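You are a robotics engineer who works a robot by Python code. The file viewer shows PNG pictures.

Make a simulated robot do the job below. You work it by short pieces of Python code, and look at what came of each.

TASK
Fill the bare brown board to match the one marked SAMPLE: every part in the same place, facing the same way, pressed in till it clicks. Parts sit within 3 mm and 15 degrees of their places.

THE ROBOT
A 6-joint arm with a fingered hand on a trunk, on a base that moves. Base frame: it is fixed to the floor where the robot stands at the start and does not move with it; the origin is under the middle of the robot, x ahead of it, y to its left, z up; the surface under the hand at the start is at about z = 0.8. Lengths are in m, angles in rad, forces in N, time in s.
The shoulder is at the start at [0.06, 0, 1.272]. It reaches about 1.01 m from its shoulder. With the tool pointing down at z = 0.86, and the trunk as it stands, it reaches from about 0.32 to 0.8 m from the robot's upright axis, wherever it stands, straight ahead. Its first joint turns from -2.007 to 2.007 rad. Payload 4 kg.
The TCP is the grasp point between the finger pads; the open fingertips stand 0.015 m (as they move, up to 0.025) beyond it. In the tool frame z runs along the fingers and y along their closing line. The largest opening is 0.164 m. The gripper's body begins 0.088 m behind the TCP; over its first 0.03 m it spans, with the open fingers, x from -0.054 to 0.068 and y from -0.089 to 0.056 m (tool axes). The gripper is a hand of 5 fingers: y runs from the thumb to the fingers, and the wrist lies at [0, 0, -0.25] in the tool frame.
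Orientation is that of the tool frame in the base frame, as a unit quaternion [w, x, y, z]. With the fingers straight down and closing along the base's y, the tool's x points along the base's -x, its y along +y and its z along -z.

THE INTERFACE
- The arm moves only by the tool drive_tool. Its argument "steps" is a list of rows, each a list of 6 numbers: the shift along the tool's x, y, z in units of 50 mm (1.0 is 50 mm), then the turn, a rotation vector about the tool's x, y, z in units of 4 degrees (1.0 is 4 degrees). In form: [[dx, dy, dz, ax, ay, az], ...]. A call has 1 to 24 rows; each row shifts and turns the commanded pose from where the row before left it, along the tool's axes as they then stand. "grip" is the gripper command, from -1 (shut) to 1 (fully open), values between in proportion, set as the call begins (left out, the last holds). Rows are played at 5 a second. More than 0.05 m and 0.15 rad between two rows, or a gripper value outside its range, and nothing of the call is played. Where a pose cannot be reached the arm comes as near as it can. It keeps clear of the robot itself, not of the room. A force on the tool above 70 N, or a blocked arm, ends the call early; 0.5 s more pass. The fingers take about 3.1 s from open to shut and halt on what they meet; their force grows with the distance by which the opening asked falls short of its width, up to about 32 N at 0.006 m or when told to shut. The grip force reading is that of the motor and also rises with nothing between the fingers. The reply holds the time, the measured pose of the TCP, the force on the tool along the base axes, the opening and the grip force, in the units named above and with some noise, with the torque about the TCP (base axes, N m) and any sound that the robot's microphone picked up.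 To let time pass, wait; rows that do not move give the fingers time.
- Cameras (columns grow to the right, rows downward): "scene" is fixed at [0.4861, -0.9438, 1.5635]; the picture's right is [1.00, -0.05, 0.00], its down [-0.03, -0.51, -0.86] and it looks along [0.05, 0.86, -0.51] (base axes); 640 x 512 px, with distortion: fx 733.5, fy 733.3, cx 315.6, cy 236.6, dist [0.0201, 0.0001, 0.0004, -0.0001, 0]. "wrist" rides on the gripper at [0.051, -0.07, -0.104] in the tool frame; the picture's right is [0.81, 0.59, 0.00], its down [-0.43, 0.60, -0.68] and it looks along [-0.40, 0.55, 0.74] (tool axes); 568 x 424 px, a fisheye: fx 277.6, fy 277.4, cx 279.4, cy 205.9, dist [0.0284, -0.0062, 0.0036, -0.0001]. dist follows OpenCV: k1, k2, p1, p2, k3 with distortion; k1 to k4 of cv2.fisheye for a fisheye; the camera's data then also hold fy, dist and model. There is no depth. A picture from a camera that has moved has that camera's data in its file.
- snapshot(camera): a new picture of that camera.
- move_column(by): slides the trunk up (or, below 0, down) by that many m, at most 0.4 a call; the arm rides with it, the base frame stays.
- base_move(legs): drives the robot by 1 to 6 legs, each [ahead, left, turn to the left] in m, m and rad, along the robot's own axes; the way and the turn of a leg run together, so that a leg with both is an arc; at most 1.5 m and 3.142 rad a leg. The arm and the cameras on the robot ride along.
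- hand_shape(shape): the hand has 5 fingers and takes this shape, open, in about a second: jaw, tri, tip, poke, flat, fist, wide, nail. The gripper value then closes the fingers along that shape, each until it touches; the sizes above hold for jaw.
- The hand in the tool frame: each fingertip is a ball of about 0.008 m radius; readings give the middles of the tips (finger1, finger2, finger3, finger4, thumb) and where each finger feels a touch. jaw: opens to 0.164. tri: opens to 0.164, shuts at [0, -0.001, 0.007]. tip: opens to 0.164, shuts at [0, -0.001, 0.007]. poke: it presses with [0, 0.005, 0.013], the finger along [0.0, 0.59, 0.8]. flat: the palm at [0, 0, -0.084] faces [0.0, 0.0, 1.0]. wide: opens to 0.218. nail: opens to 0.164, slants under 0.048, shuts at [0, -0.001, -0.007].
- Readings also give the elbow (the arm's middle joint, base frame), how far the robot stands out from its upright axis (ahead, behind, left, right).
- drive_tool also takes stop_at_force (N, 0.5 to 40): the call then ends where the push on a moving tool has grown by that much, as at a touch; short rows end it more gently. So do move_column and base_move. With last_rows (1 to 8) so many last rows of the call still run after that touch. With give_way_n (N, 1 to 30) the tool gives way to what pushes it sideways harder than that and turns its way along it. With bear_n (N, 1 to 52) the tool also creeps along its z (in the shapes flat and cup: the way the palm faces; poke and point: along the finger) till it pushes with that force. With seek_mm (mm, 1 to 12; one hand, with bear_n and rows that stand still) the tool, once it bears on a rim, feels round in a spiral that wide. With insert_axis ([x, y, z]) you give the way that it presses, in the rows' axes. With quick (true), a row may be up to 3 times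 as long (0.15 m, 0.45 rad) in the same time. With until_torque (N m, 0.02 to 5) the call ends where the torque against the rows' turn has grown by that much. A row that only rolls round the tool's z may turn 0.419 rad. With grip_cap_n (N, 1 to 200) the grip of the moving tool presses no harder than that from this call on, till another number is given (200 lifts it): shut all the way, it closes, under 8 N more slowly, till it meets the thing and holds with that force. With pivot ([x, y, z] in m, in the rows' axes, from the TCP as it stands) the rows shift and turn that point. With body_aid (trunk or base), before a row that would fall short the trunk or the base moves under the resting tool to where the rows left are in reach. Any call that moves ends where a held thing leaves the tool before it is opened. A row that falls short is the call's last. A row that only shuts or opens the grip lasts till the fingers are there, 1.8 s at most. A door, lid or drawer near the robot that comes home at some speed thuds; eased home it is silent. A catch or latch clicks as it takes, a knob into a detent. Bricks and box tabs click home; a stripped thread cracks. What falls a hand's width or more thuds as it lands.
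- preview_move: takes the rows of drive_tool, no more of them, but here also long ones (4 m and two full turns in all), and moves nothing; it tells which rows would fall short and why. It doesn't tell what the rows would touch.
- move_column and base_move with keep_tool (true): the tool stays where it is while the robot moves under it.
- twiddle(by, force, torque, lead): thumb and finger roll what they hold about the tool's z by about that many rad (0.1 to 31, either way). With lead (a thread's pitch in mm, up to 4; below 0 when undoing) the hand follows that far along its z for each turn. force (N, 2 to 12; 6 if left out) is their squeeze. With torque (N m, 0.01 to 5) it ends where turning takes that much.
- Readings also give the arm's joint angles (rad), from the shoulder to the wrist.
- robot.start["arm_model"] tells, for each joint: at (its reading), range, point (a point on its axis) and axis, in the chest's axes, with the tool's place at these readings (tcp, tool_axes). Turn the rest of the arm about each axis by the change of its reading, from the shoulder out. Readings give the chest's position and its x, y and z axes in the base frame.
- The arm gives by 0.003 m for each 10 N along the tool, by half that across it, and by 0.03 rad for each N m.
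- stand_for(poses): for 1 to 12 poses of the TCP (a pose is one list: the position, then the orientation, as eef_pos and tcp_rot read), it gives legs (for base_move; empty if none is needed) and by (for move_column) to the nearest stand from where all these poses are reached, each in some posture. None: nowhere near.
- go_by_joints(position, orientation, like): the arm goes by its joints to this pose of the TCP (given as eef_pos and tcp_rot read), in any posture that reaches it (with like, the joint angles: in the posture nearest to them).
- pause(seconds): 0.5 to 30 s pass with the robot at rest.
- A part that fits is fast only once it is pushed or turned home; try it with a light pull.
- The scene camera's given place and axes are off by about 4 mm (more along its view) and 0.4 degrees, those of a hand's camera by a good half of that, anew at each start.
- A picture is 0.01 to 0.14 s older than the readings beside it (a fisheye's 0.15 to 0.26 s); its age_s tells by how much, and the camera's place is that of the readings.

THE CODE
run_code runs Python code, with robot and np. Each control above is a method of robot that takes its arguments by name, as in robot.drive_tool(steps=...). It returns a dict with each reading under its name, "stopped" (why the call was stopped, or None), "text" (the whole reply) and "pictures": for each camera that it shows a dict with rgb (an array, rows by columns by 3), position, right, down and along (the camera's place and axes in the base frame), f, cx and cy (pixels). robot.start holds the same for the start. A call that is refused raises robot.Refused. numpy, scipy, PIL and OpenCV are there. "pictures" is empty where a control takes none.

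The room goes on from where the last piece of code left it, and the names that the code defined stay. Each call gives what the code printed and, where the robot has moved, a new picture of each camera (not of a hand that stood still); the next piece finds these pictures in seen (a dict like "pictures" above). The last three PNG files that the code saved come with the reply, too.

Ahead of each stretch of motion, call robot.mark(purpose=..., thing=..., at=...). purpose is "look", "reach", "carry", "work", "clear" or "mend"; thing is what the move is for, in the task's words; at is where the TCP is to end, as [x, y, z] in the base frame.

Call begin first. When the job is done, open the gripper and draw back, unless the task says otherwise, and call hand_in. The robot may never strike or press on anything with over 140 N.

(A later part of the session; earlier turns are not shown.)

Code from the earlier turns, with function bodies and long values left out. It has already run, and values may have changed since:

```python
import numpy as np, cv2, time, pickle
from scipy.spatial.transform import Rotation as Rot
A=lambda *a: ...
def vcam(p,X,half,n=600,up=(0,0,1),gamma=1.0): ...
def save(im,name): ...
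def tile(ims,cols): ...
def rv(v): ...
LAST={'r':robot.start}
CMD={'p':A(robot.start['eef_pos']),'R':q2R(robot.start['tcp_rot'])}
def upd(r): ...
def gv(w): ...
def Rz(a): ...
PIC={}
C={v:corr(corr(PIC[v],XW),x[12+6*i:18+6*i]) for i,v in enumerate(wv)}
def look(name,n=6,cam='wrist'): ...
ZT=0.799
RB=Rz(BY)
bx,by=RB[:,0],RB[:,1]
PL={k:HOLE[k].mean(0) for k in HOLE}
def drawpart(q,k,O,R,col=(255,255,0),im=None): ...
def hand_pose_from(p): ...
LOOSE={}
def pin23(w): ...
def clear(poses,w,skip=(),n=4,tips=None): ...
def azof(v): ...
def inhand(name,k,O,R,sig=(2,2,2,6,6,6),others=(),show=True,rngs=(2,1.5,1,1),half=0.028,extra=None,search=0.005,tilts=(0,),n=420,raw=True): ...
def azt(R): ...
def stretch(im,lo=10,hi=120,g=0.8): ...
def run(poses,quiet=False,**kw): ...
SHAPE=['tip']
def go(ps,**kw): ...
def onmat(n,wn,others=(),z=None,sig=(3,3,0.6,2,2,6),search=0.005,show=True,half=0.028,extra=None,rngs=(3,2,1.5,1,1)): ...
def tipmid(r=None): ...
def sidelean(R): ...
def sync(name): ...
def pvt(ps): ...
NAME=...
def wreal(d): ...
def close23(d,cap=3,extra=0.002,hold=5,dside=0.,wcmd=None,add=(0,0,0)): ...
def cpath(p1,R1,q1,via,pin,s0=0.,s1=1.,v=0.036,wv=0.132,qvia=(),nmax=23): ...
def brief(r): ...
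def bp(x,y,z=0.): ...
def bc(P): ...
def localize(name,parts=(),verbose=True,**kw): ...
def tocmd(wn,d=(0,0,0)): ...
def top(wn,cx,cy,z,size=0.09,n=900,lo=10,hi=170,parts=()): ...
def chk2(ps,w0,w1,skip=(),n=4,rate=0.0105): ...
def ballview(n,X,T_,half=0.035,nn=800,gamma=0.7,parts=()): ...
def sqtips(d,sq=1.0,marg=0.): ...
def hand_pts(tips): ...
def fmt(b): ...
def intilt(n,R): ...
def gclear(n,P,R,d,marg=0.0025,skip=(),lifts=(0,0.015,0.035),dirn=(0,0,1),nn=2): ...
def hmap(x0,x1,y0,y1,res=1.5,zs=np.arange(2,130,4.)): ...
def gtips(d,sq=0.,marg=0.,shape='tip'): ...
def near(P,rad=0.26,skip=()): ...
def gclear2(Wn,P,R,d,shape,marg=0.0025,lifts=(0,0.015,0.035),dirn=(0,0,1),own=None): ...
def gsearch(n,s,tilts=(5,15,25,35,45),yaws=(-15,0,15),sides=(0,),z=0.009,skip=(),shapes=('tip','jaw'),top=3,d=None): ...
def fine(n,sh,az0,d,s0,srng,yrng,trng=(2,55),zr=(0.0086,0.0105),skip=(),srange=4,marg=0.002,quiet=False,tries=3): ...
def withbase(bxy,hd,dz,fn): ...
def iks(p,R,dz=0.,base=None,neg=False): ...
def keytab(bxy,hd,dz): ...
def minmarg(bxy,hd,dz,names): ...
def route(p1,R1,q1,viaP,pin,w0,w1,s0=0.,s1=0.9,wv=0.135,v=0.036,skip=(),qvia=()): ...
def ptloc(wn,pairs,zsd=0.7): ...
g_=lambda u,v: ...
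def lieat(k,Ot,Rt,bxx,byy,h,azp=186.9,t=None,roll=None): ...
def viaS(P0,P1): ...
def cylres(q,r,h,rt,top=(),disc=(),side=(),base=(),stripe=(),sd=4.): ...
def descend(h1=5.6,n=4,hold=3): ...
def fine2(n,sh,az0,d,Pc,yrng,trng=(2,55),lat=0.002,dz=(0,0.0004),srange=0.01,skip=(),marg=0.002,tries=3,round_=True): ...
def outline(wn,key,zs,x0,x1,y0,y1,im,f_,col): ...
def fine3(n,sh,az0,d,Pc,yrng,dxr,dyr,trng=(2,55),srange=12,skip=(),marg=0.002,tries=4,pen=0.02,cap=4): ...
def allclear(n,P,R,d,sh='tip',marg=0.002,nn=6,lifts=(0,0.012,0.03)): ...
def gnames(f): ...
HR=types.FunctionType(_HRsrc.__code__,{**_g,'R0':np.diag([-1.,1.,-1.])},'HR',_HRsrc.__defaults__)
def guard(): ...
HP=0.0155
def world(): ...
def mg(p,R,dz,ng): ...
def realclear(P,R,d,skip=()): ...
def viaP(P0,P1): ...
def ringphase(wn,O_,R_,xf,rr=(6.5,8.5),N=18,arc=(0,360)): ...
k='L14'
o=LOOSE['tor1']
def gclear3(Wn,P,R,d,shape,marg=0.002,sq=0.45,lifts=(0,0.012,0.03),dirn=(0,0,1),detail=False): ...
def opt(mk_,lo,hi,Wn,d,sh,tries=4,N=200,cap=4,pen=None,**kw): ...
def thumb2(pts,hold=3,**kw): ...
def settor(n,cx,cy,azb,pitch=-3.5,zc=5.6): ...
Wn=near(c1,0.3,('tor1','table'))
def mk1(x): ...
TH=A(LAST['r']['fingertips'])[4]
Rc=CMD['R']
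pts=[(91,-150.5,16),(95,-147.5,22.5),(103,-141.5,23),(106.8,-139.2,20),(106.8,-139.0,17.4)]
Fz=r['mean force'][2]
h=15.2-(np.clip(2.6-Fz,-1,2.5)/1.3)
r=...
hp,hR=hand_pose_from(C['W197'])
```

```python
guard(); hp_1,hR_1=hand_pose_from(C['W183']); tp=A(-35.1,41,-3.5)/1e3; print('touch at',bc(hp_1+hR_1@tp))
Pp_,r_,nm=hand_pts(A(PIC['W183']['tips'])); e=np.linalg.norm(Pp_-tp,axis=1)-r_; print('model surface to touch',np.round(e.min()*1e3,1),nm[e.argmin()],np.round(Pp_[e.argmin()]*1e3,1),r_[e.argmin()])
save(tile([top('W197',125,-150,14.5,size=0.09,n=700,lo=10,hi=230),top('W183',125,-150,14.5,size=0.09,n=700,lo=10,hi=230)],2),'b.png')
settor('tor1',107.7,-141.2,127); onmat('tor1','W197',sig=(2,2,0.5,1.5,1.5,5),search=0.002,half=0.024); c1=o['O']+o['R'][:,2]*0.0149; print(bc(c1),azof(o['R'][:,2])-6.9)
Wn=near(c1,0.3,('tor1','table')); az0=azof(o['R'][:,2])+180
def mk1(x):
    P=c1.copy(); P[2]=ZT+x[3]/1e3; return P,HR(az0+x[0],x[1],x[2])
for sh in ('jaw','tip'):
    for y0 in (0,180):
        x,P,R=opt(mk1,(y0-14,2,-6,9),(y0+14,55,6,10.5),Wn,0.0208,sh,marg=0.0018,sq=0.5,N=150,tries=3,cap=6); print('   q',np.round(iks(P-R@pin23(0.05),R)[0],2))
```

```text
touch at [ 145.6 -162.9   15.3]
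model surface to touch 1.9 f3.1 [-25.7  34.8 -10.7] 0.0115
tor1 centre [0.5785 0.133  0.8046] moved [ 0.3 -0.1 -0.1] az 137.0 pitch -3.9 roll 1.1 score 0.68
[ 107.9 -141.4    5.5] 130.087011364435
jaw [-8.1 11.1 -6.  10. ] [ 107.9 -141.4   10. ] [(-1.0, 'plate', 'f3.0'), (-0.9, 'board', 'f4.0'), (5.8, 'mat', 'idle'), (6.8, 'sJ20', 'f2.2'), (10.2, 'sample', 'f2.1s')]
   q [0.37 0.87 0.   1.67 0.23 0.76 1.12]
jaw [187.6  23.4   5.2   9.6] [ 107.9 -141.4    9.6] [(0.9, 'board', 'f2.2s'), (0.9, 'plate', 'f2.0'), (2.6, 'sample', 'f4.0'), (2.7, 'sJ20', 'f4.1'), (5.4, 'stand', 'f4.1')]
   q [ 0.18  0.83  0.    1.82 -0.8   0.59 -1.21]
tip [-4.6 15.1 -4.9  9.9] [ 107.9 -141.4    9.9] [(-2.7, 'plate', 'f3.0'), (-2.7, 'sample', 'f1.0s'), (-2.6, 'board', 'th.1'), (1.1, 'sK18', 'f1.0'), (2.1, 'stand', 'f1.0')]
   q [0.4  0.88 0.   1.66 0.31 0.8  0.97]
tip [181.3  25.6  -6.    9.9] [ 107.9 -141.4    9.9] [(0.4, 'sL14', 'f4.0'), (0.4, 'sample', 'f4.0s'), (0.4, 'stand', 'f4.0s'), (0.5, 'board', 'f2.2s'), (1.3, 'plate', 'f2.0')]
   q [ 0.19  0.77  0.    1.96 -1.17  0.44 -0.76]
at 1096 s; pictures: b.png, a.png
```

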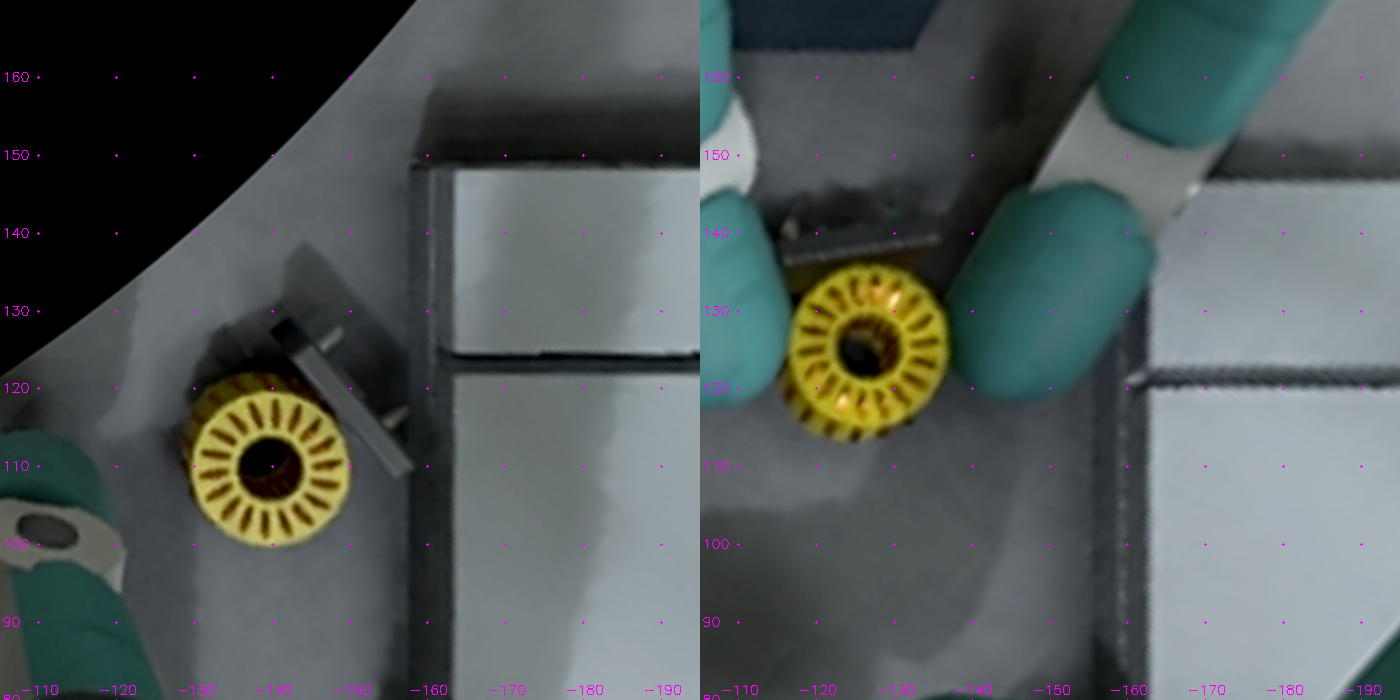

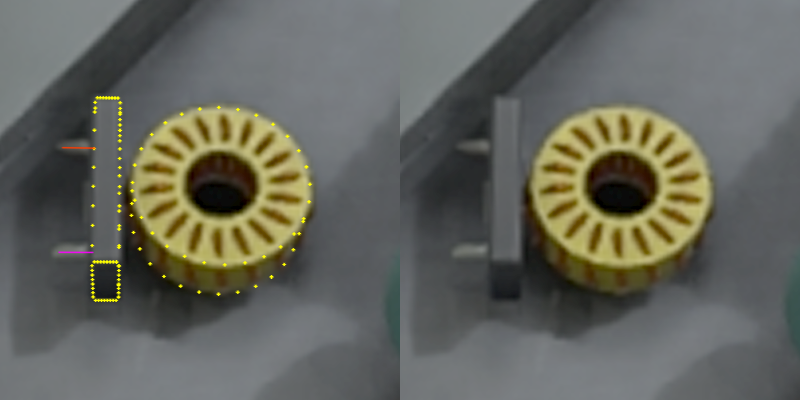

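```python
guard(); Rn=HR(262+6.9,-7,0); Ra=CMD['R']; cx,cy,_=bc(c1)
pts=[((105.8,-115,21),0.2),((106.8,-127,23.5),0.65),((cx,cy+2,22),1),((cx,cy,19),1),((cx,cy,16.2),1)]; ps=[]
for x_,u in pts:
    R_=Ra@rv(Rot.from_matrix(Ra.T@Rn).as_rotvec()*u); ps.append((bp(*x_)-R_@TH,R_))
print(clear(ps+[(ps[-1][0]+by*0.028-A(0,0,0.002),Rn)],0.164,skip=['tor1'],n=4))
robot.mark(purpose='mend',thing=NAME[k],at=list(ps[-1][0])); r=run(ps+[ps[-1]]*3); Rc=Rn; Fz=r['mean force'][2]; h=16.2
if Fz<2.2:
    h-=float(np.clip((3.0-Fz)/1.5,0.6,2.0)); r=thumb2([(cx,cy,h)],hold=3); Fz=r['mean force'][2]
print(h,Fz,np.round(A(r['fingertips'])[4]*1e3,1))
look('W198',6); tocmd('W198'); hp,hR=hand_pose_from(C['W198'])
save(ballview('W198',c1,hp+A(r['fingertips'])[[4]]@hR.T,half=0.03,nn=700,parts=[(k,o['O'],o['R'])]),'a.png')
```

```text
[(-0.7, 'plate', 'f4.0', 5), (5.4, 'table', 'th.n', 5), (20.1, 'sample', 'f1.1', 5), (29.0, 'board', 'f4.1', 0)]
t 1097.4 p [0.5734 0.0452 0.8349] err [-0.6 -0.9  1.9] rot [ 0.  -0.1 -0.2] F [0.22, -0.23, 1.18] w 0.1639 gf 0.0   {5: [2.6, -92.9, 13.6]}
t 1098.3 p [0.5711 0.0441 0.8321] err [-2.9 -2.   0.3] rot [ 0.5 -0.1 -0.2] F [0.27, -0.19, 3.38] w 0.1639 gf 0.0   {5: [3.5, -95.3, 13.3]}
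14.986666666666666 3.38 [  1.2 -90.    6.9]
moved [ 1.  -0.  -3.5] [0. 0. 0.]
at 1098 s; pictures: scene, wrist, a.png
```

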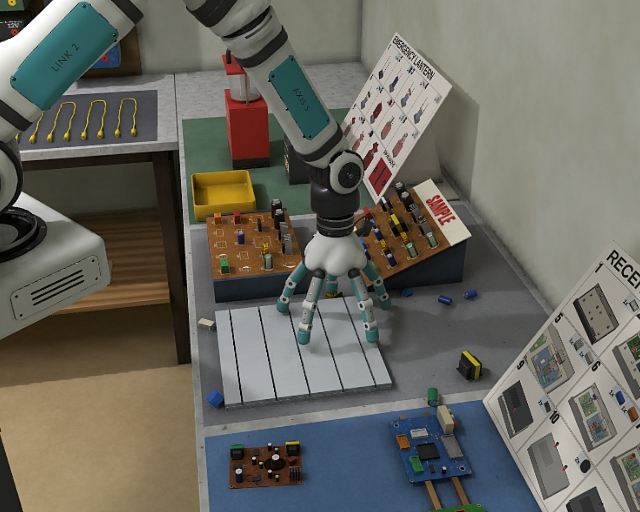

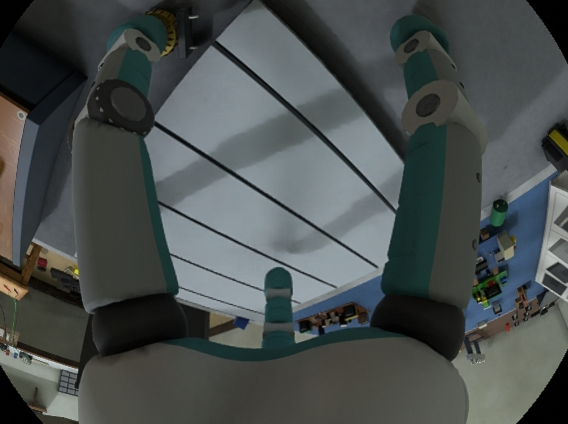

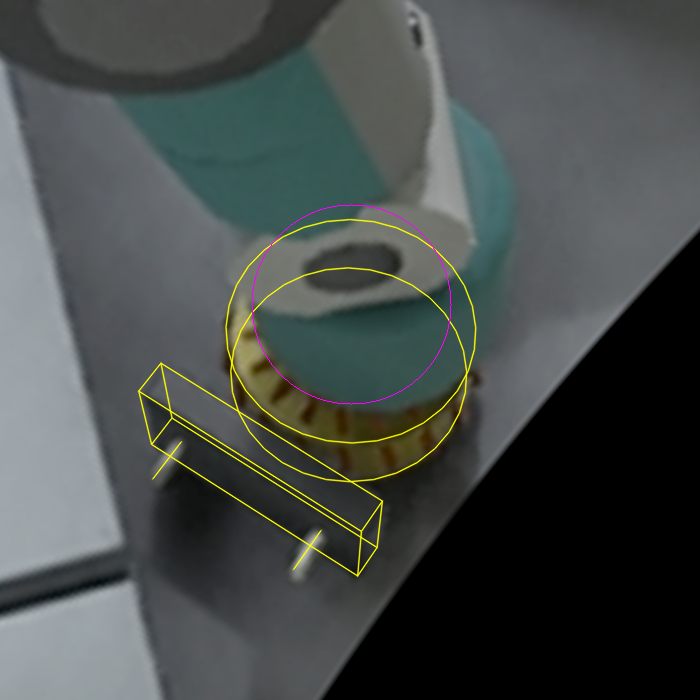

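```python
robot.mark(purpose='work',thing=NAME[k],at=list(bp(cx,-114,h)-Rc@TH))
r=thumb2([(cx,cy+1,h-0.2),(cx,cy+4,h-0.3),(cx,cy+7,h-0.3),(cx,cy+9,h-0.3)],hold=2)
look('W199',6); tocmd('W199'); hp,hR=hand_pose_from(C['W199'])
save(ballview('W199',c1,hp+A(r['fingertips'])[[4]]@hR.T,half=0.03,nn=700,parts=[(k,o['O'],o['R'])]),'a.png')
```

```text
t 1099.9 p [0.5717 0.0537 0.8335] err [-1.2 -1.3  2. ] rot [ 0.5 -0.1 -0. ] F [0.1, -1.89, 3.69] w 0.1639 gf 0.0   {5: [-0.5, -91.6, 12.6]}
moved [ 1.3  0.4 -2.7] [0. 0. 0.]
at 1100 s; pictures: scene, wrist, a.png
```

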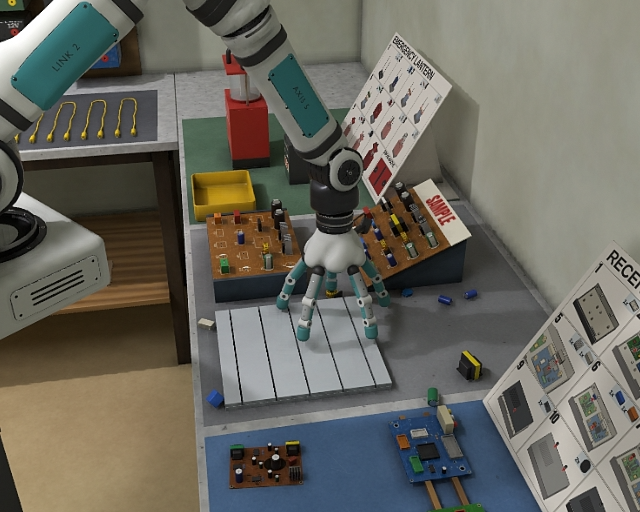

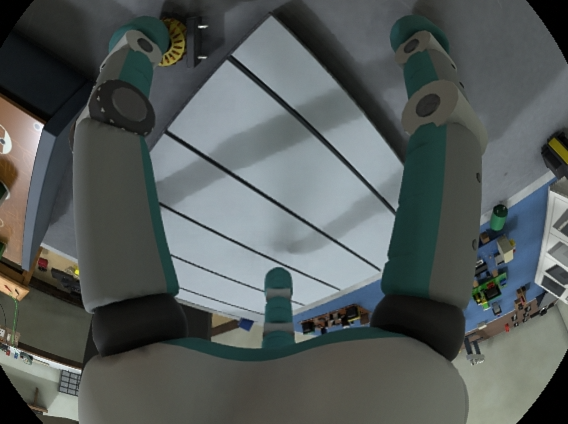

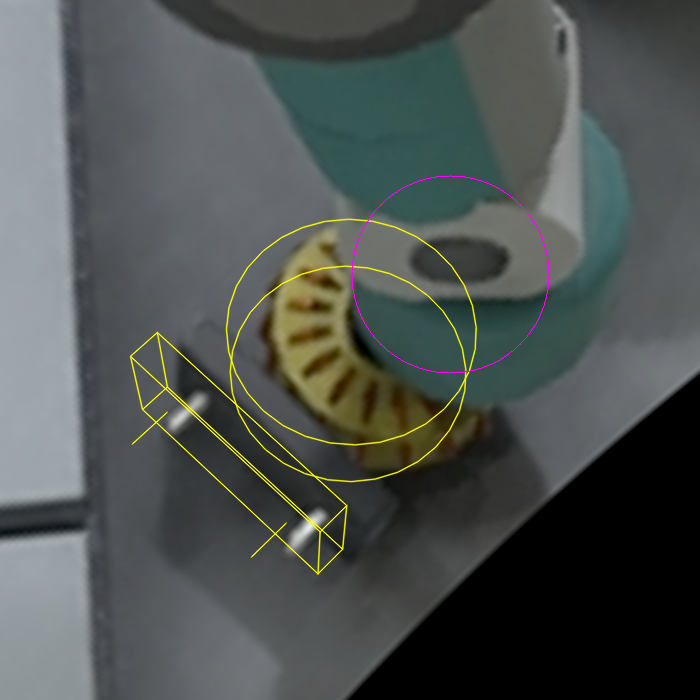

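```python
r=thumb2([(cx,cy+12,h-0.3),(cx,cy+17,h-0.3),(cx-0.3,cy+23,h-0.3),(cx-0.6,cy+29,h-0.3),(cx-0.8,cy+33,h-0.3),(cx-0.8,cy+34,h-0.2)],hold=1)
look('W200',6); tocmd('W200'); hp,hR=hand_pose_from(C['W200'])
settor('tor1',cx-0.8,cy+28,126); onmat('tor1','W200',sig=(3,3,0.5,1.5,1.5,8),search=0.005,half=0.024); c1=o['O']+o['R'][:,2]*0.0149; print(bc(c1),azof(o['R'][:,2])-6.9)
```

```text
t 1101.7 p [0.5672 0.0786 0.8329] err [-1.9 -1.1  1.3] rot [-0.1  0.1  0.1] F [0.1, 0.3, 0.8] w 0.1639 gf 0.1   {5: [-0.5, -85.7, 13.6]}
moved [ 0.5  0.4 -1.1] [0. 0. 0.]
tor1 centre [0.5692 0.1573 0.8047] moved [-5.  -3.2 -0. ] az 134.6 pitch -3.5 roll 0.1 score 0.45
[ 101.7 -116.1    5.6] 127.735100800651
at 1102 s; pictures: scene, wrist, a.png
```

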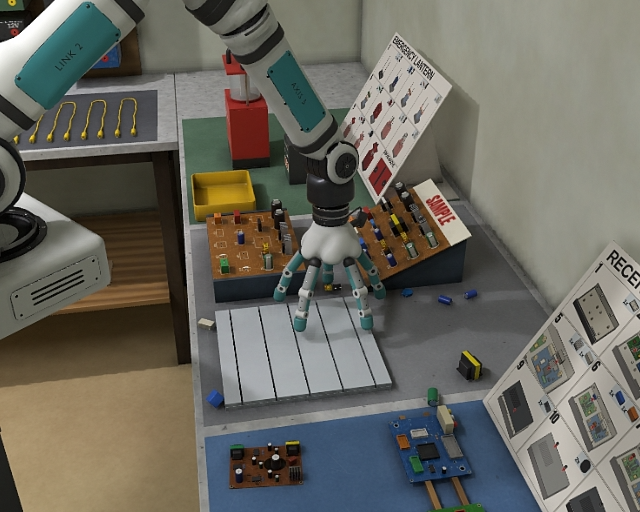

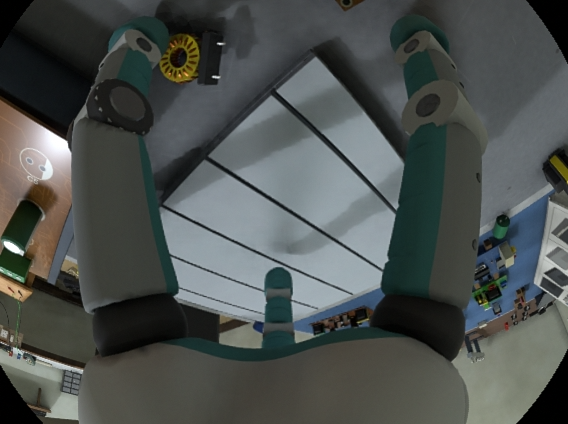

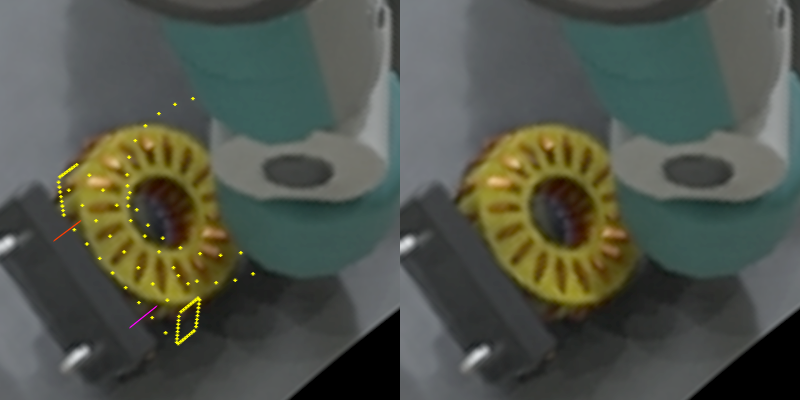

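```python
guard(); pts=[(cx-0.8,cy+34.5,h+2.5),(cx-0.8,cy+35,h+9),(cx-0.8,cy+35,h+20),(cx-0.8,cy+35,h+26)]
SHAPE[0]='tip'; print(clear([(bp(*pts[-1])-Rc@TH,Rc)],0.164,skip=['tor1'],n=3)); SHAPE[0]='jaw'
robot.mark(purpose='clear',thing=NAME[k],at=list(bp(*pts[-1])-Rc@TH)); r=thumb2(pts,hold=0)
r=upd(robot.hand_shape(shape='tip')); SHAPE[0]='tip'; brief(r)
look('W201',8); tocmd('W201'); hp,hR=hand_pose_from(C['W201'])
settor('tor1',108,-124,128); onmat('tor1','W201',sig=(3,3,0.5,1.5,1.5,8),search=0.006,half=0.024); c1=o['O']+o['R'][:,2]*0.0149; print(bc(c1),azof(o['R'][:,2])-6.9)
save(top('W201',115,-135,14.5,size=0.11,n=800,lo=10,hi=230),'b.png')
```

```text
[(17.5, 'sample', 'f1.0', 0), (19.9, 'board', 'f4.0', 0), (28.4, 'stand', 'f1.1', 0)]
t 1103.0 p [0.567  0.0801 0.8605] err [-2.  -0.6  2.7] rot [-0.2 -0.1  0.1] F [0.0, -0.1, 0.2] w 0.1638 gf 0.1   
t 1103.9 p [0.5666 0.08   0.8604] err [-2.4 -0.7  2.6] rot [-0.2  0.1  0.1] F [0.2, 0.1, 0.2] w 0.1639 gf 0.0   
moved [ 1.9 -0.9 -2.1] [0. 0. 0.]
tor1 centre [0.5771 0.1457 0.8047] moved [ 0.6 -4.5 -0. ] az 133.7 pitch -4.1 roll 1.1 score 0.65
[ 108.1 -128.5    5.5] 126.8136573663514
at 1104 s; pictures: scene, wrist, a.png, b.png
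```

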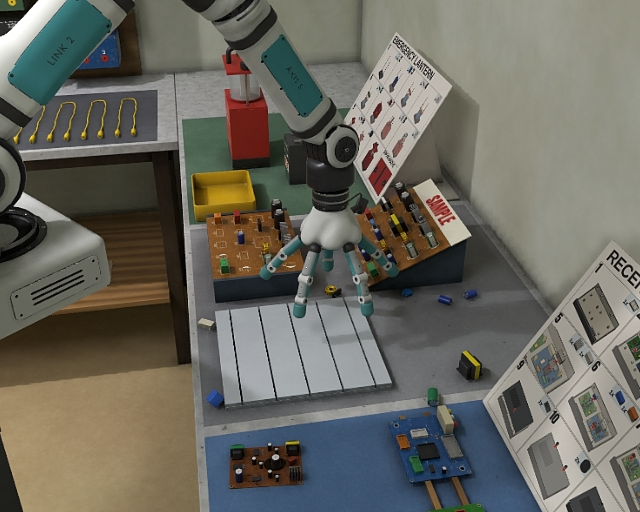

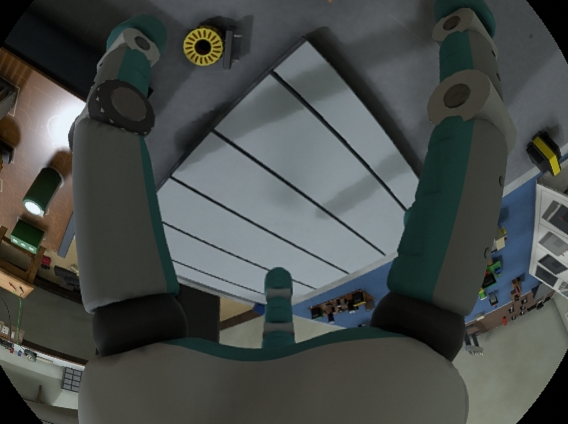

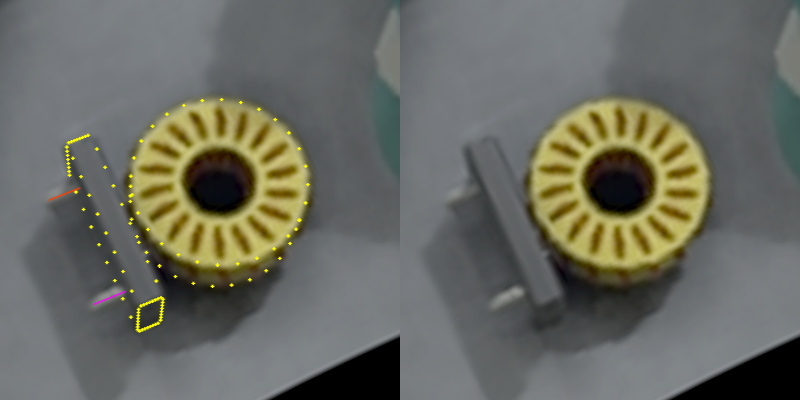

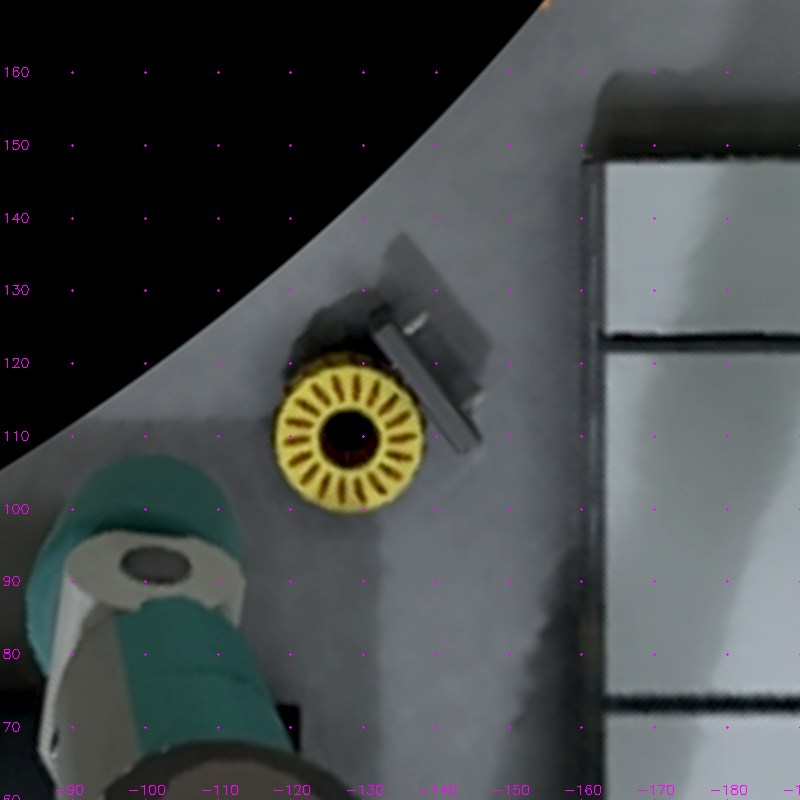

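```python
guard(); o['O']=o['O']-bx*0.0008; c1=o['O']+o['R'][:,2]*0.0149
Wn=near(c1,0.3,('tor1','table')); az0=azof(o['R'][:,2])+180
def mk1(x):
    P=c1+o['R'][:,2]*x[4]/1e3; P[2]=ZT+x[3]/1e3; return P,HR(az0+x[0],x[1],x[2])
for sr in (1,5):
    x,P,R=opt(mk1,(-10,2,-sr,9,-1.5),(10,45,sr,9.8,1.5),Wn,0.0208,'tip',marg=0.0018,sq=0.5,N=200,tries=4,cap=6); print('   q',np.round(iks(P-R@pin23(0.05),R)[0],2))
```

```text
tip [-2.6 22.7 -0.1  9.6  1.4] [ 106.5 -127.4    9.6] [(0.8, 'plate', 'f3.1s'), (0.9, 'sK18', 'f1.0s'), (1.2, 'board', 'th.1'), (4.0, 'sJ20', 'f2.2'), (7.7, 'sample', 'f2.1s')]
   q [0.44 0.88 0.   1.68 0.52 0.8  0.78]
tip [-1.7 23.  -2.3  9.8  1.5] [ 106.4 -127.3    9.8] [(1.3, 'plate', 'f3.1s'), (1.4, 'board', 'th.1'), (1.6, 'sK18', 'f1.0'), (2.1, 'sJ20', 'f2.2'), (6.0, 'sample', 'f2.1s')]
   q [0.44 0.9  0.   1.64 0.48 0.85 0.81]
at 1104 s; pictures: none, as the robot has not moved
```

```python
guard(); d=0.0208; wo=wreal(d+0.0045); pin=pin23(wo)
Pg=P.copy(); Rg=HR(az0-2.2,22.5,-1.5); Ph=Pg+A(0,0,0.02); p1,R1=Ph-Rg@pin,Rg; q1,m=iks(p1,R1)
P0=CMD['p']+CMD['R']@pin; print(bc(P0))
ps=cpath(p1,R1,q1,[(0.35,bp(93,-215,72)),(0.6,bp(98,-165,68)),(0.85,Ph+A(0,0,0.016)-by*0.003)],pin,s0=0.1,s1=0.85,v=0.012,wv=0.08)
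print(len(ps),pvt(ps),chk2(ps,0.164,wo,rate=0.0105),chk2(ps,0.164,wo,rate=0.008))
```

```text
[  89.8 -220.7   55.1]
16 every row is in reach [(5.3, 'board', 'th.0', 15), (11.0, 'sC15', 'f1.0', 5), (11.9, 'tor1', 'f2.n', 15), (13.3, 'sJ20', 'f2.2', 15)] [(5.3, 'board', 'th.0', 15), (11.0, 'sC15', 'f1.0', 5), (11.9, 'tor1', 'f2.n', 15), (13.3, 'sJ20', 'f2.2', 15)]
at 1104 s; pictures: scene, wrist
```

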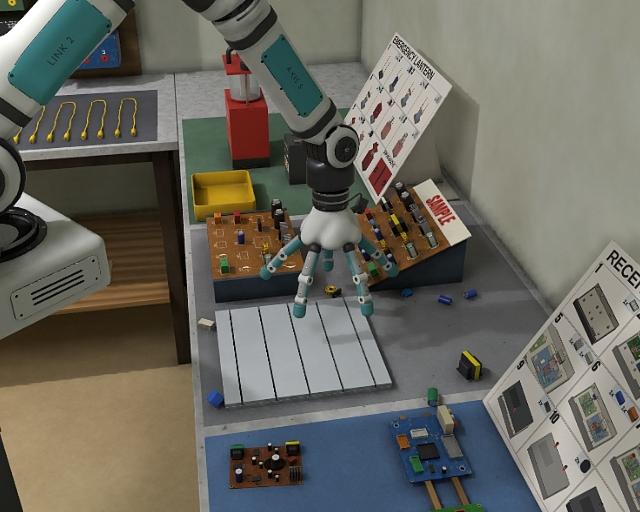

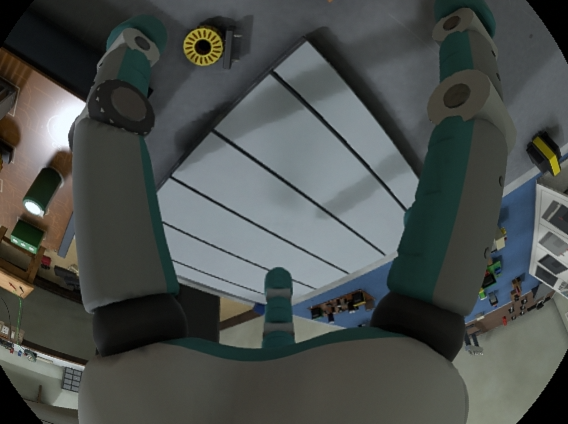

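```python
robot.mark(purpose='reach',thing=NAME[k],at=list(p1)); r=go(ps+[ps[-1]],grip=gv(wo),grip_cap_n=12)
look('W202',10); print(localize('W202')); hp,hR=hand_pose_from(C['W202']); print('hand-cmd',np.round((hp-CMD['p'])*1e3,1)); sync('W202')
onmat('tor1','W202',sig=(3,3,0.5,1.5,1.5,4),search=0.004,half=0.024); c1=o['O']+o['R'][:,2]*0.0149; print(bc(c1),azof(o['R'][:,2])-6.9)
```

```text
t 1107.6 p [0.5573 0.1633 0.8476] err [-2.1 -1.5  2.2] rot [ 0.4 -0.2 -0.1] F [0.4, 0.2, -0.3] w 0.0481 gf 0.0   
  q [0.44, 0.838, 0.0, 1.693, 0.485, 0.841, 0.815]
localize n 4 ['C15', 'C19', 'K18', 'L14'] shift mm [ 0.61 -0.27 -0.27] rot mrad [ 3.3 -3.8  0.7] px med 0.07 max 0.11 
True
hand-cmd [-0.9 -0.   0.7]
tor1 centre [0.5759 0.146  0.8046] moved [-0.4  0.3 -0.1] az 133.2 pitch -3.7 roll 0.8 score 0.70
[ 107.  -128.1    5.5] 126.34554082451865
at 1108 s; pictures: scene, wrist, a.png
```

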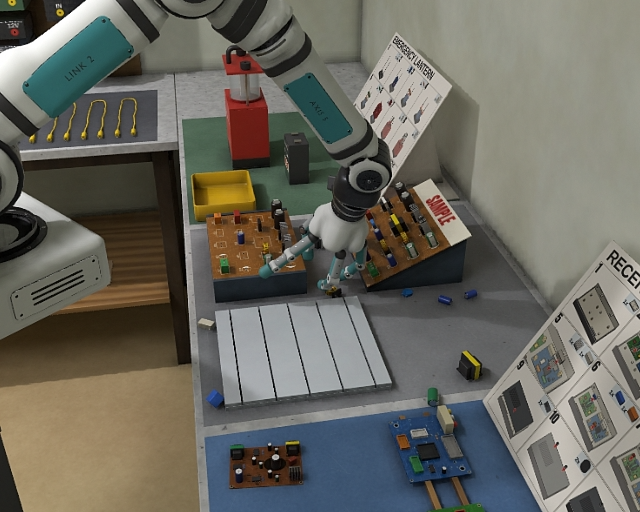

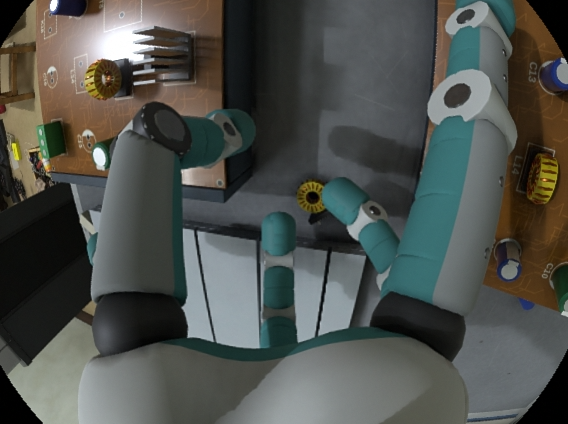

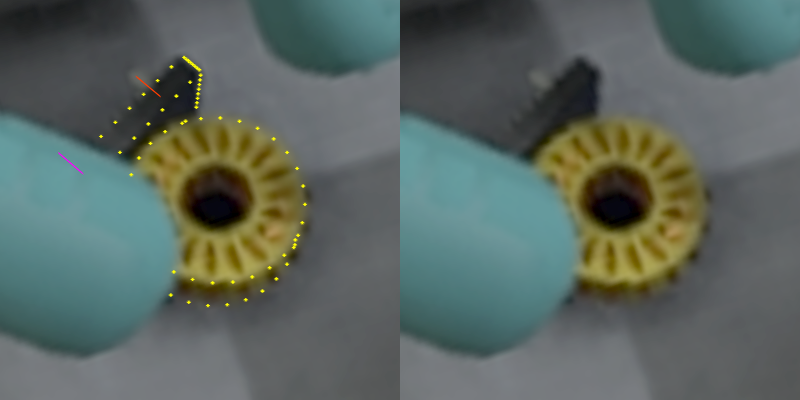

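```python
guard(); pin=tipmid(); Pg=c1+o['R'][:,2]*0.001; Pg[2]=ZT+0.0091; Rc=CMD['R']; Pa=CMD['p']+Rc@pin
ps=[(Pa+(Pg-Pa)*A(u,u,v)-Rc@pin,Rc) for u,v in ((0.6,0.2),(1,0.5),(1,0.76),(1,0.93),(1,1))]
print(clear(ps,wo,skip=['tor1','table'],n=5)); print('L14',[(t,realclear(PL['L14']+A(0,0,0.0149),HR(186.9,t,0),d)) for t in (36,40)])
robot.mark(purpose='reach',thing=NAME[k],at=list(ps[-1][0])); r=run(ps+[ps[-1]]*2)
look('W203',8); localize('W203'); hp,hR=hand_pose_from(C['W203']); print('hand-cmd',np.round((hp-CMD['p'])*1e3,1),'tips',bc(hp+hR@tipmid()))
save(tile([ballview('W203',c1,hp+A(r['fingertips'])[[1,2]]@hR.T,half=0.03,parts=[(k,o['O'],o['R'])])],1),'a.png')
```

```text
[(0.4, 'plate', 'f3.1', 4), (0.5, 'sK18', 'f1.0', 4), (0.7, 'board', 'th.1', 4), (2.7, 'sJ20', 'f2.2', 4), (7.7, 'sample', 'f2.1', 4)]
L14 [(36, [(0.2, 'bJ20', 'f2.1', 0), (5.1, 'bL9', 'th.n', 0), (6.6, 'board', 'f2.n', 0)]), (40, [(-1.7, 'bJ20', 'f2.1', 0), (6.8, 'board', 'f2.n', 0), (7.6, 'bL9', 'th.n', 0)])]
t 1109.4 p [0.5588 0.1638 0.8256] err [-1.  -0.1  1. ] rot [-0.1  0.   0.1] F [-0.03, 1.16, 2.04] w 0.049 gf 0.1   {3: [-30.2, 45.3, -4.5]}
localize n 2 ['C19', 'T8'] shift mm [0.86 0.52 0.24] rot mrad [ 0.1  0.4 -0.8] px med 0.00 max 0.00 
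hand-cmd [0.4 1.2 1.7] tips [ 107.6 -126.1   11.9]
at 1109 s; pictures: scene, wrist, a.png
```

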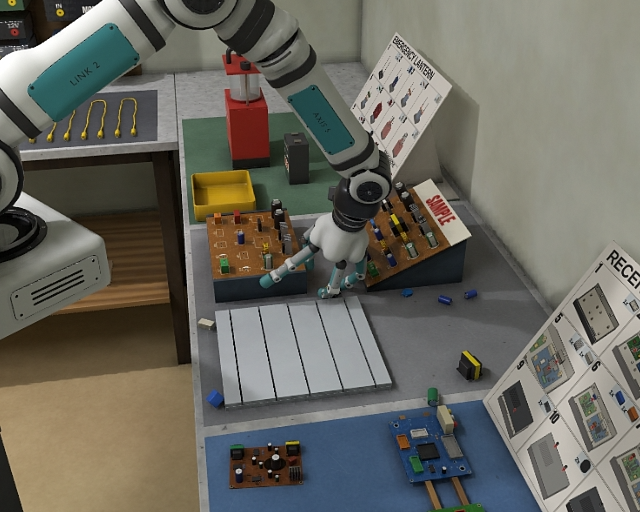

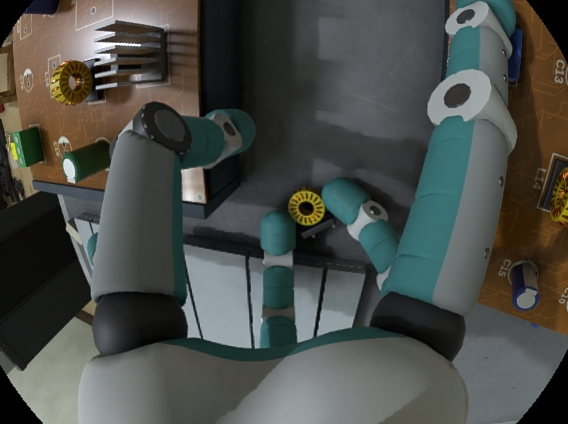

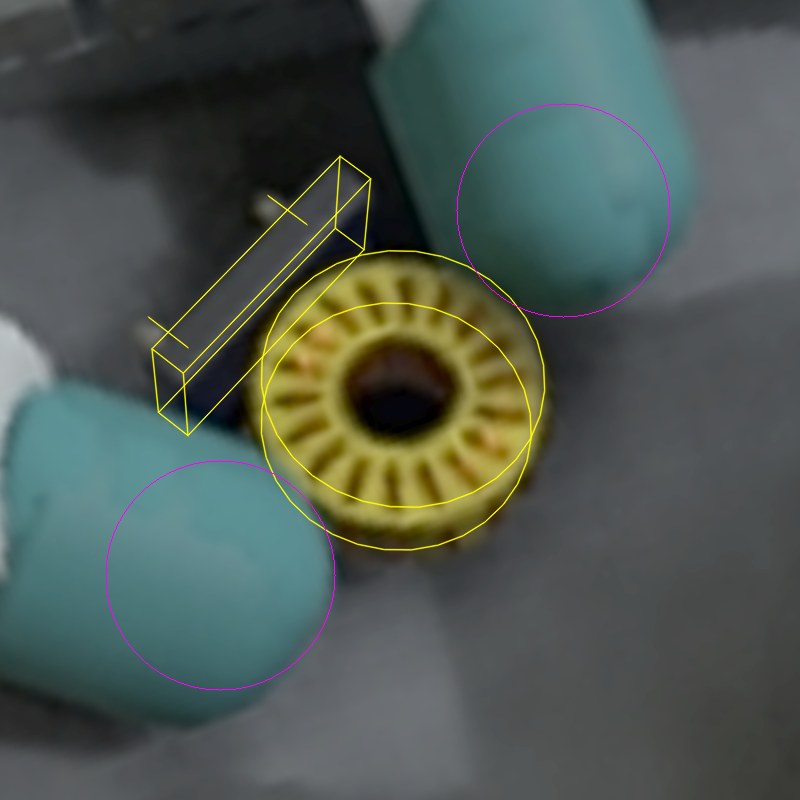

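```python
robot.mark(purpose='reach',thing=NAME[k],at=list(CMD['p']))
r=close23(d,3.2,extra=0.0015,add=A(0,0,-0.0016))
look('W204',6); localize('W204'); hp,hR=hand_pose_from(C['W204']); print('hand-cmd',np.round((hp-CMD['p'])*1e3,1),'tips',bc(hp+hR@tipmid()))
ims=onmat('tor1','W204',sig=(2,2,1.5,3,3,6),search=0.003,half=0.025)
Ot,Rt=hR.T@(o['O']-hp),hR.T@o['R']; print('tips in part',np.round((A(r['fingertips'])[[1,2]]-Ot)@Rt*1e3,1).tolist(), 'touch in part',np.round((A([t_ for t_ in r['touch'][1:3] if t_])-Ot)@Rt*1e3,1).tolist())
```

```text
t 1111.2 p [0.5604 0.1591 0.8233] err [-1.3 -2.5  1.5] rot [-0.1  0.1  0. ] F [-0.1, 2.1, 0.7] w 0.0359 gf 3.3   {2: [11.6, 17.9, 6.6], 3: [-10.7, 20.5, 6.0]}
  tips [[17.9, 18.1, 6.1], [-17.1, 19.2, 5.6], [0.2, -22.2, 4.9]]
localize n 2 ['C19', 'T8'] shift mm [ 1.56 -0.09  1.25] rot mrad [-1.4  0.1 -4.7] px med 0.01 max 0.01 pre [-0.6  2.2 -1. ]
hand-cmd [-0.1  1.3  0.6] tips [ 105.  -123.5   10.9]
tor1 centre [0.5738 0.1497 0.8042] moved [-2.1  3.8 -0.4] az 138.2 pitch -4.3 roll -0.2 score 0.73
tips in part [[5.4, 17.8, 14.1], [6.3, -17.2, 16.3]] touch in part [[5.2, 11.5, 15.1], [5.2, -10.9, 14.7]]
at 1113 s; pictures: scene, wrist, a.png
```

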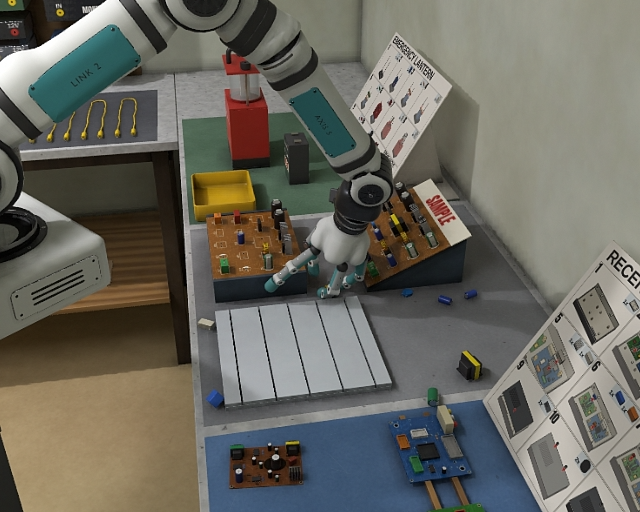

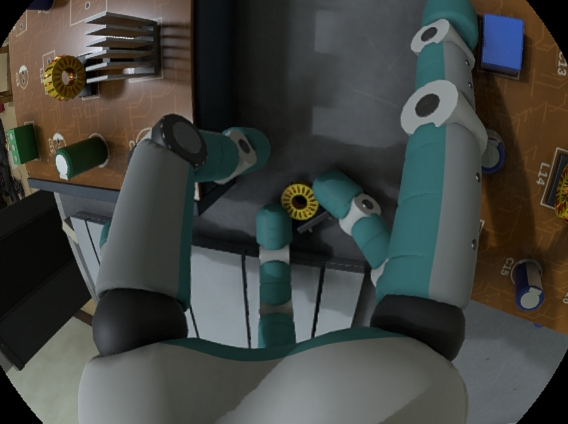

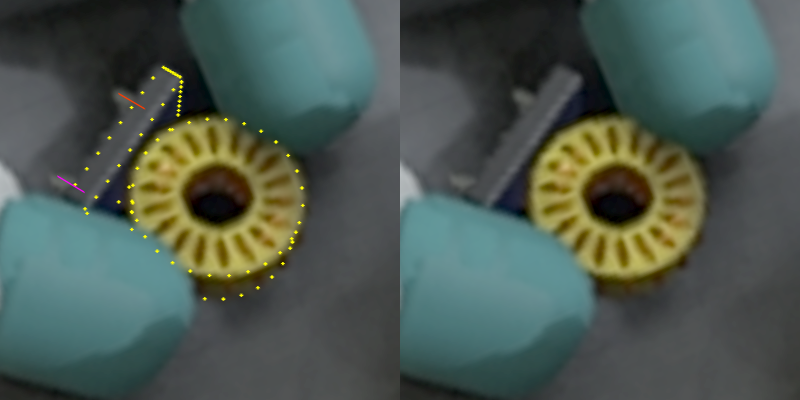

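```python
guard(); sync('W204'); held=LOOSE.pop('tor1'); pin=tipmid()
p1,R1,O1,Rp1=lieat(k,Ot,Rt,-80+14.9*np.cos(np.radians(6)),93.2+14.9*np.sin(np.radians(6)),HP+0.009,azp=186.9+6,t=0.0044); q1,m=iks(p1,R1); print(np.round(azt(R1),1),sidelean(R1),np.round(q1,2),m)
P0=CMD['p']+CMD['R']@pin; P1=p1+R1@pin
ps=route(p1,R1,q1,[(0.12,P0+A(0,0,0.032)+bx*0.002),(0.3,bp(92,-112,92)),(0.5,bp(30,-45,112)),(0.72,bp(-40,45,102)),(0.9,P1+A(0,0,0.010))],pin,0.034,0.034,s0=0.15,s1=0.9,v=0.032)
if ps is not None and clear(ps[1:],0.034,n=1)[0][0]>2:
    robot.mark(purpose='carry',thing=NAME[k],at=list(p1))
    r=run([(0.6*CMD['p']+0.4*ps[0][0],CMD['R']),ps[0]]); T0=A(r['fingertips'])
    if r['touch'][1] and r['touch'][2] and T0[1,0]-T0[2,0]>0.0335:
        r=go(ps[1:]+[ps[-1]])
        look('W205',6); hp,hR=hand_pose_from(C['W205']); print(localize('W205',[(k,hp+hR@Ot,hR@Rt)])); hp,hR=hand_pose_from(C['W205']); print('hand-cmd',np.round((hp-CMD['p'])*1e3,1))
        O,R,Ot2,Rt2=inhand('W205',k,hp+hR@Ot,hR@Rt,sig=(2,2,1.5,5,5,5),search=0.003)
        print('centre',bc(O+R[:,2]*0.0149),'az',azof(R[:,2])-6.9,'pitch %.1f roll %.1f'%(np.degrees(np.arcsin(R[2,2])),np.degrees(np.arcsin(R[2,1]))),'tips in part',np.round((A(r['fingertips'])[[1,2]]-Ot2)@Rt2*1e3,1).tolist())
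```

```text
[ 7.2 26.8] -1.6864706966712175 [-0.13  0.81  0.    1.62  0.34  1.1   0.58] 0.31321830518424565
14 rows every row is in reach [(5.9, 'sK18', 'f1.0', 0), (6.9, 'sJ20', 'f2.2', 0), (8.5, 'board', 'th.0', 0), (8.8, 'bJ16', 'f2.n', 13)]
t 1115.9 p [0.5626 0.1601 0.8326] err [-0.3 -2.9 -0.5] rot [0.2 0.2 0. ] F [0.1, 0.3, 0.4] w 0.0359 gf 3.5   {2: [10.9, 18.0, 8.0], 3: [-10.4, 20.9, 7.8]}
t 1119.7 p [0.3472 0.3403 0.8934] err [-0.7 -3.   0.5] rot [-0.1 -0.1  0.2] F [0.5, -0.1, 0.1] w 0.0359 gf 2.5   {2: [10.9, 18.3, 7.1], 3: [-10.9, 20.6, 6.8]}
  q [-0.124, 0.801, 0.0, 1.632, 0.342, 1.093, 0.572]
localize n 3 ['K18', 'L6'] shift mm [ 0.37  1.36 -0.01] rot mrad [-1.9  0.2 -2. ] px med 0.11 max 0.14 
True
hand-cmd [-0.1 -1.  -0.4]
fit [-0.15 -0.35 -0.62  3.29  2.82 -1.89] sd [0.25 0.33 0.83 0.79 1.3  1.99] n [72]
 score 0.53 base [0.3765 0.3477 0.8719] axis [-0.9584 -0.2818  0.0447] yaz 106.3 | tool: base [ 2.3 35.3  5.3] axis [-0.1583 -0.9003  0.4055]
centre [-80.1  91.9  73.5] az -170.51368226015174 pitch 2.6 roll 1.9 tips in part [[5.3, 18.3, 13.3], [6.6, -17.8, 16.5]]
at 1122 s; pictures: scene, wrist, a.png
```

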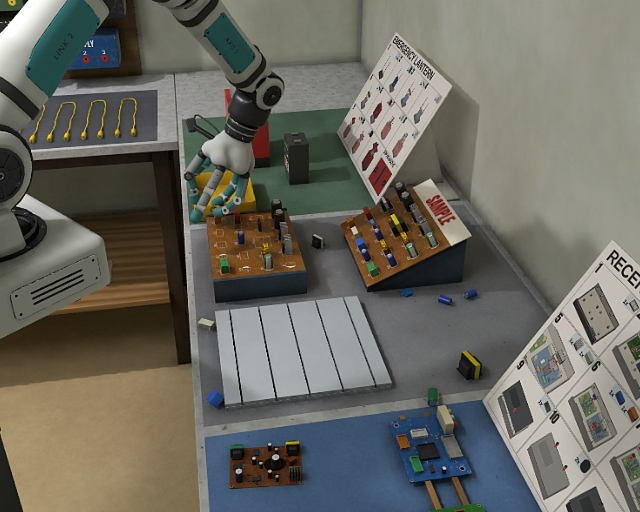

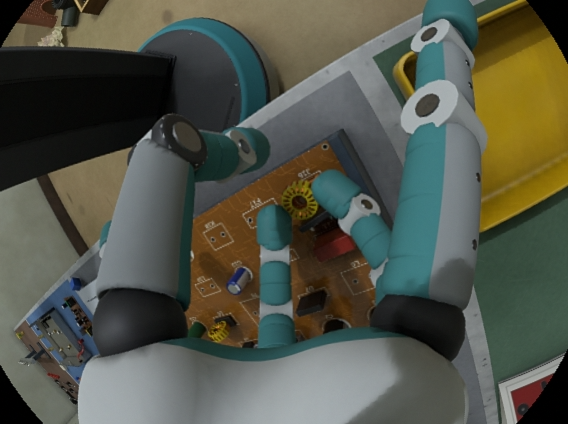

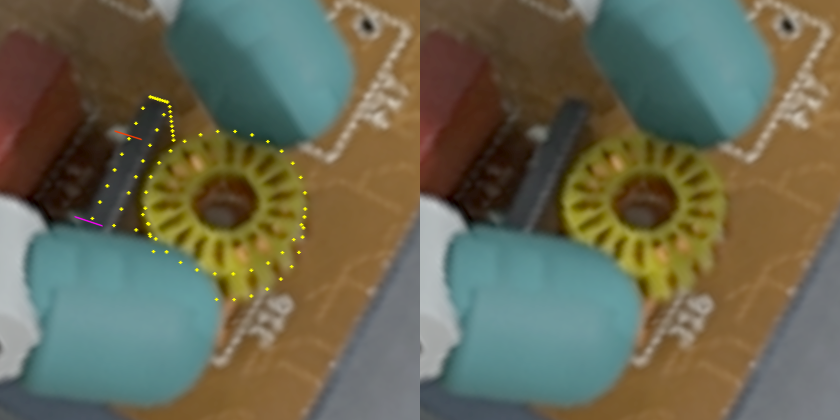

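```python
guard(); sync('W205'); Ot,Rt=Ot2,Rt2; pin=tipmid(); wo=wreal(d+0.007)
Ra=CMD['R']; Pa=CMD['p']+Ra@pin; ds=RB@A(-0.5,1.7,0)/1e3; ps=[]
for s_ in (0.45,0.8,1):
    u=min(1,s_*1.4); R_=Rz(-5.5*u)@Ra; ps.append((Pa+ds*u-A(0,0,0.0072*s_)-R_@pin,R_))
robot.mark(purpose='carry',thing=NAME[k],at=list(ps[-1][0])); r=run(ps+[ps[-1]]*3); Fz=r['mean force'][2]; Rc=CMD['R']
if Fz<0.3:
    p0=CMD['p']-A(0,0,0.0011); r=run([(p0,Rc)]*3); Fz=r['mean force'][2]
print(Fz)
if Fz>=0.3:
    p0=CMD['p'].copy(); dd=-Rc[:,1]*(pin23(wo)[1]-tipmid()[1]); up_=min(Fz/1.5,1.5)
    ps=[(p0+dd*s_+A(0,0,(h_+up_*0.8)/1e3),Rc) for s_,h_ in ((0.15,0.0),(0.5,0.2),(0.88,0.5),(1,1.5))]
    robot.mark(purpose='clear',thing=NAME[k],at=list(ps[-1][0])); r=run(ps+[ps[-1]],grip=gv(wo))
    look('W206',10); LOOSE['st']=dict(k=k); settor('st',-80,93,-174,pitch=0,zc=65.4)
    print(localize('W206',[(k,LOOSE['st']['O'],LOOSE['st']['R'])])); hp,hR=hand_pose_from(C['W206']); print('hand-cmd',np.round((hp-CMD['p'])*1e3,1)); sync('W206')
    onmat('st','W206',sig=(2,2,0.5,1.5,1.5,5),search=0.003,half=0.024); st=LOOSE.pop('st'); Os,Rs=st['O'],st['R']
    print('centre',bc(Os+Rs[:,2]*0.0149),'az',azof(Rs[:,2])-6.9,'tips',bc(hp+hR@tipmid()))
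    q3=vcam(C['W206'],Os+Rs[:,2]*0.011,0.018,800,gamma=0.8); save(drawpart(q3,k,Os,Rs,im=stretch(q3['rgb'],10,140,0.8).copy()),'b.png')
```

```text
t 1123.2 p [0.3475 0.3443 0.8865] err [ 0.5 -1.1  1.3] rot [-0.3 -0.2  0.1] F [0.15, -0.16, 0.15] w 0.0359 gf 3.0   {2: [10.5, 18.8, 6.5], 3: [-11.5, 21.1, 6.0]}
t 1124.0 p [0.3469 0.3441 0.8859] err [-0.1 -1.3  1.8] rot [-0.3 -0.2  0.1] F [-0.42, 0.15, 1.07] w 0.0359 gf 3.5   {2: [10.5, 17.8, 7.1], 3: [-10.9, 19.8, 5.6]}
1.07
t 1125.4 p [0.3391 0.3434 0.8912] err [-0.5 -1.9  1.3] rot [-0.3 -0.2  0.1] F [-0.5, -0.4, -0.9] w 0.0561 gf 0.1   
localize n 3 ['K18', 'L6'] shift mm [ 0.53 -0.95 -0.27] rot mrad [-0.8  0.4 -0.6] px med 0.03 max 0.03 
True
hand-cmd [ 0.5 -0.4 -0.5]
st centre [0.3648 0.3458 0.8645] moved [0.4 0.7 0.1] az -165.6 pitch 0.2 roll -0.6 score 0.56
centre [-79.5  93.6  65.5] az -172.45393083642838 tips [-78.3  92.9  71.9]
at 1125 s; pictures: scene, wrist, a.png, b.png
```

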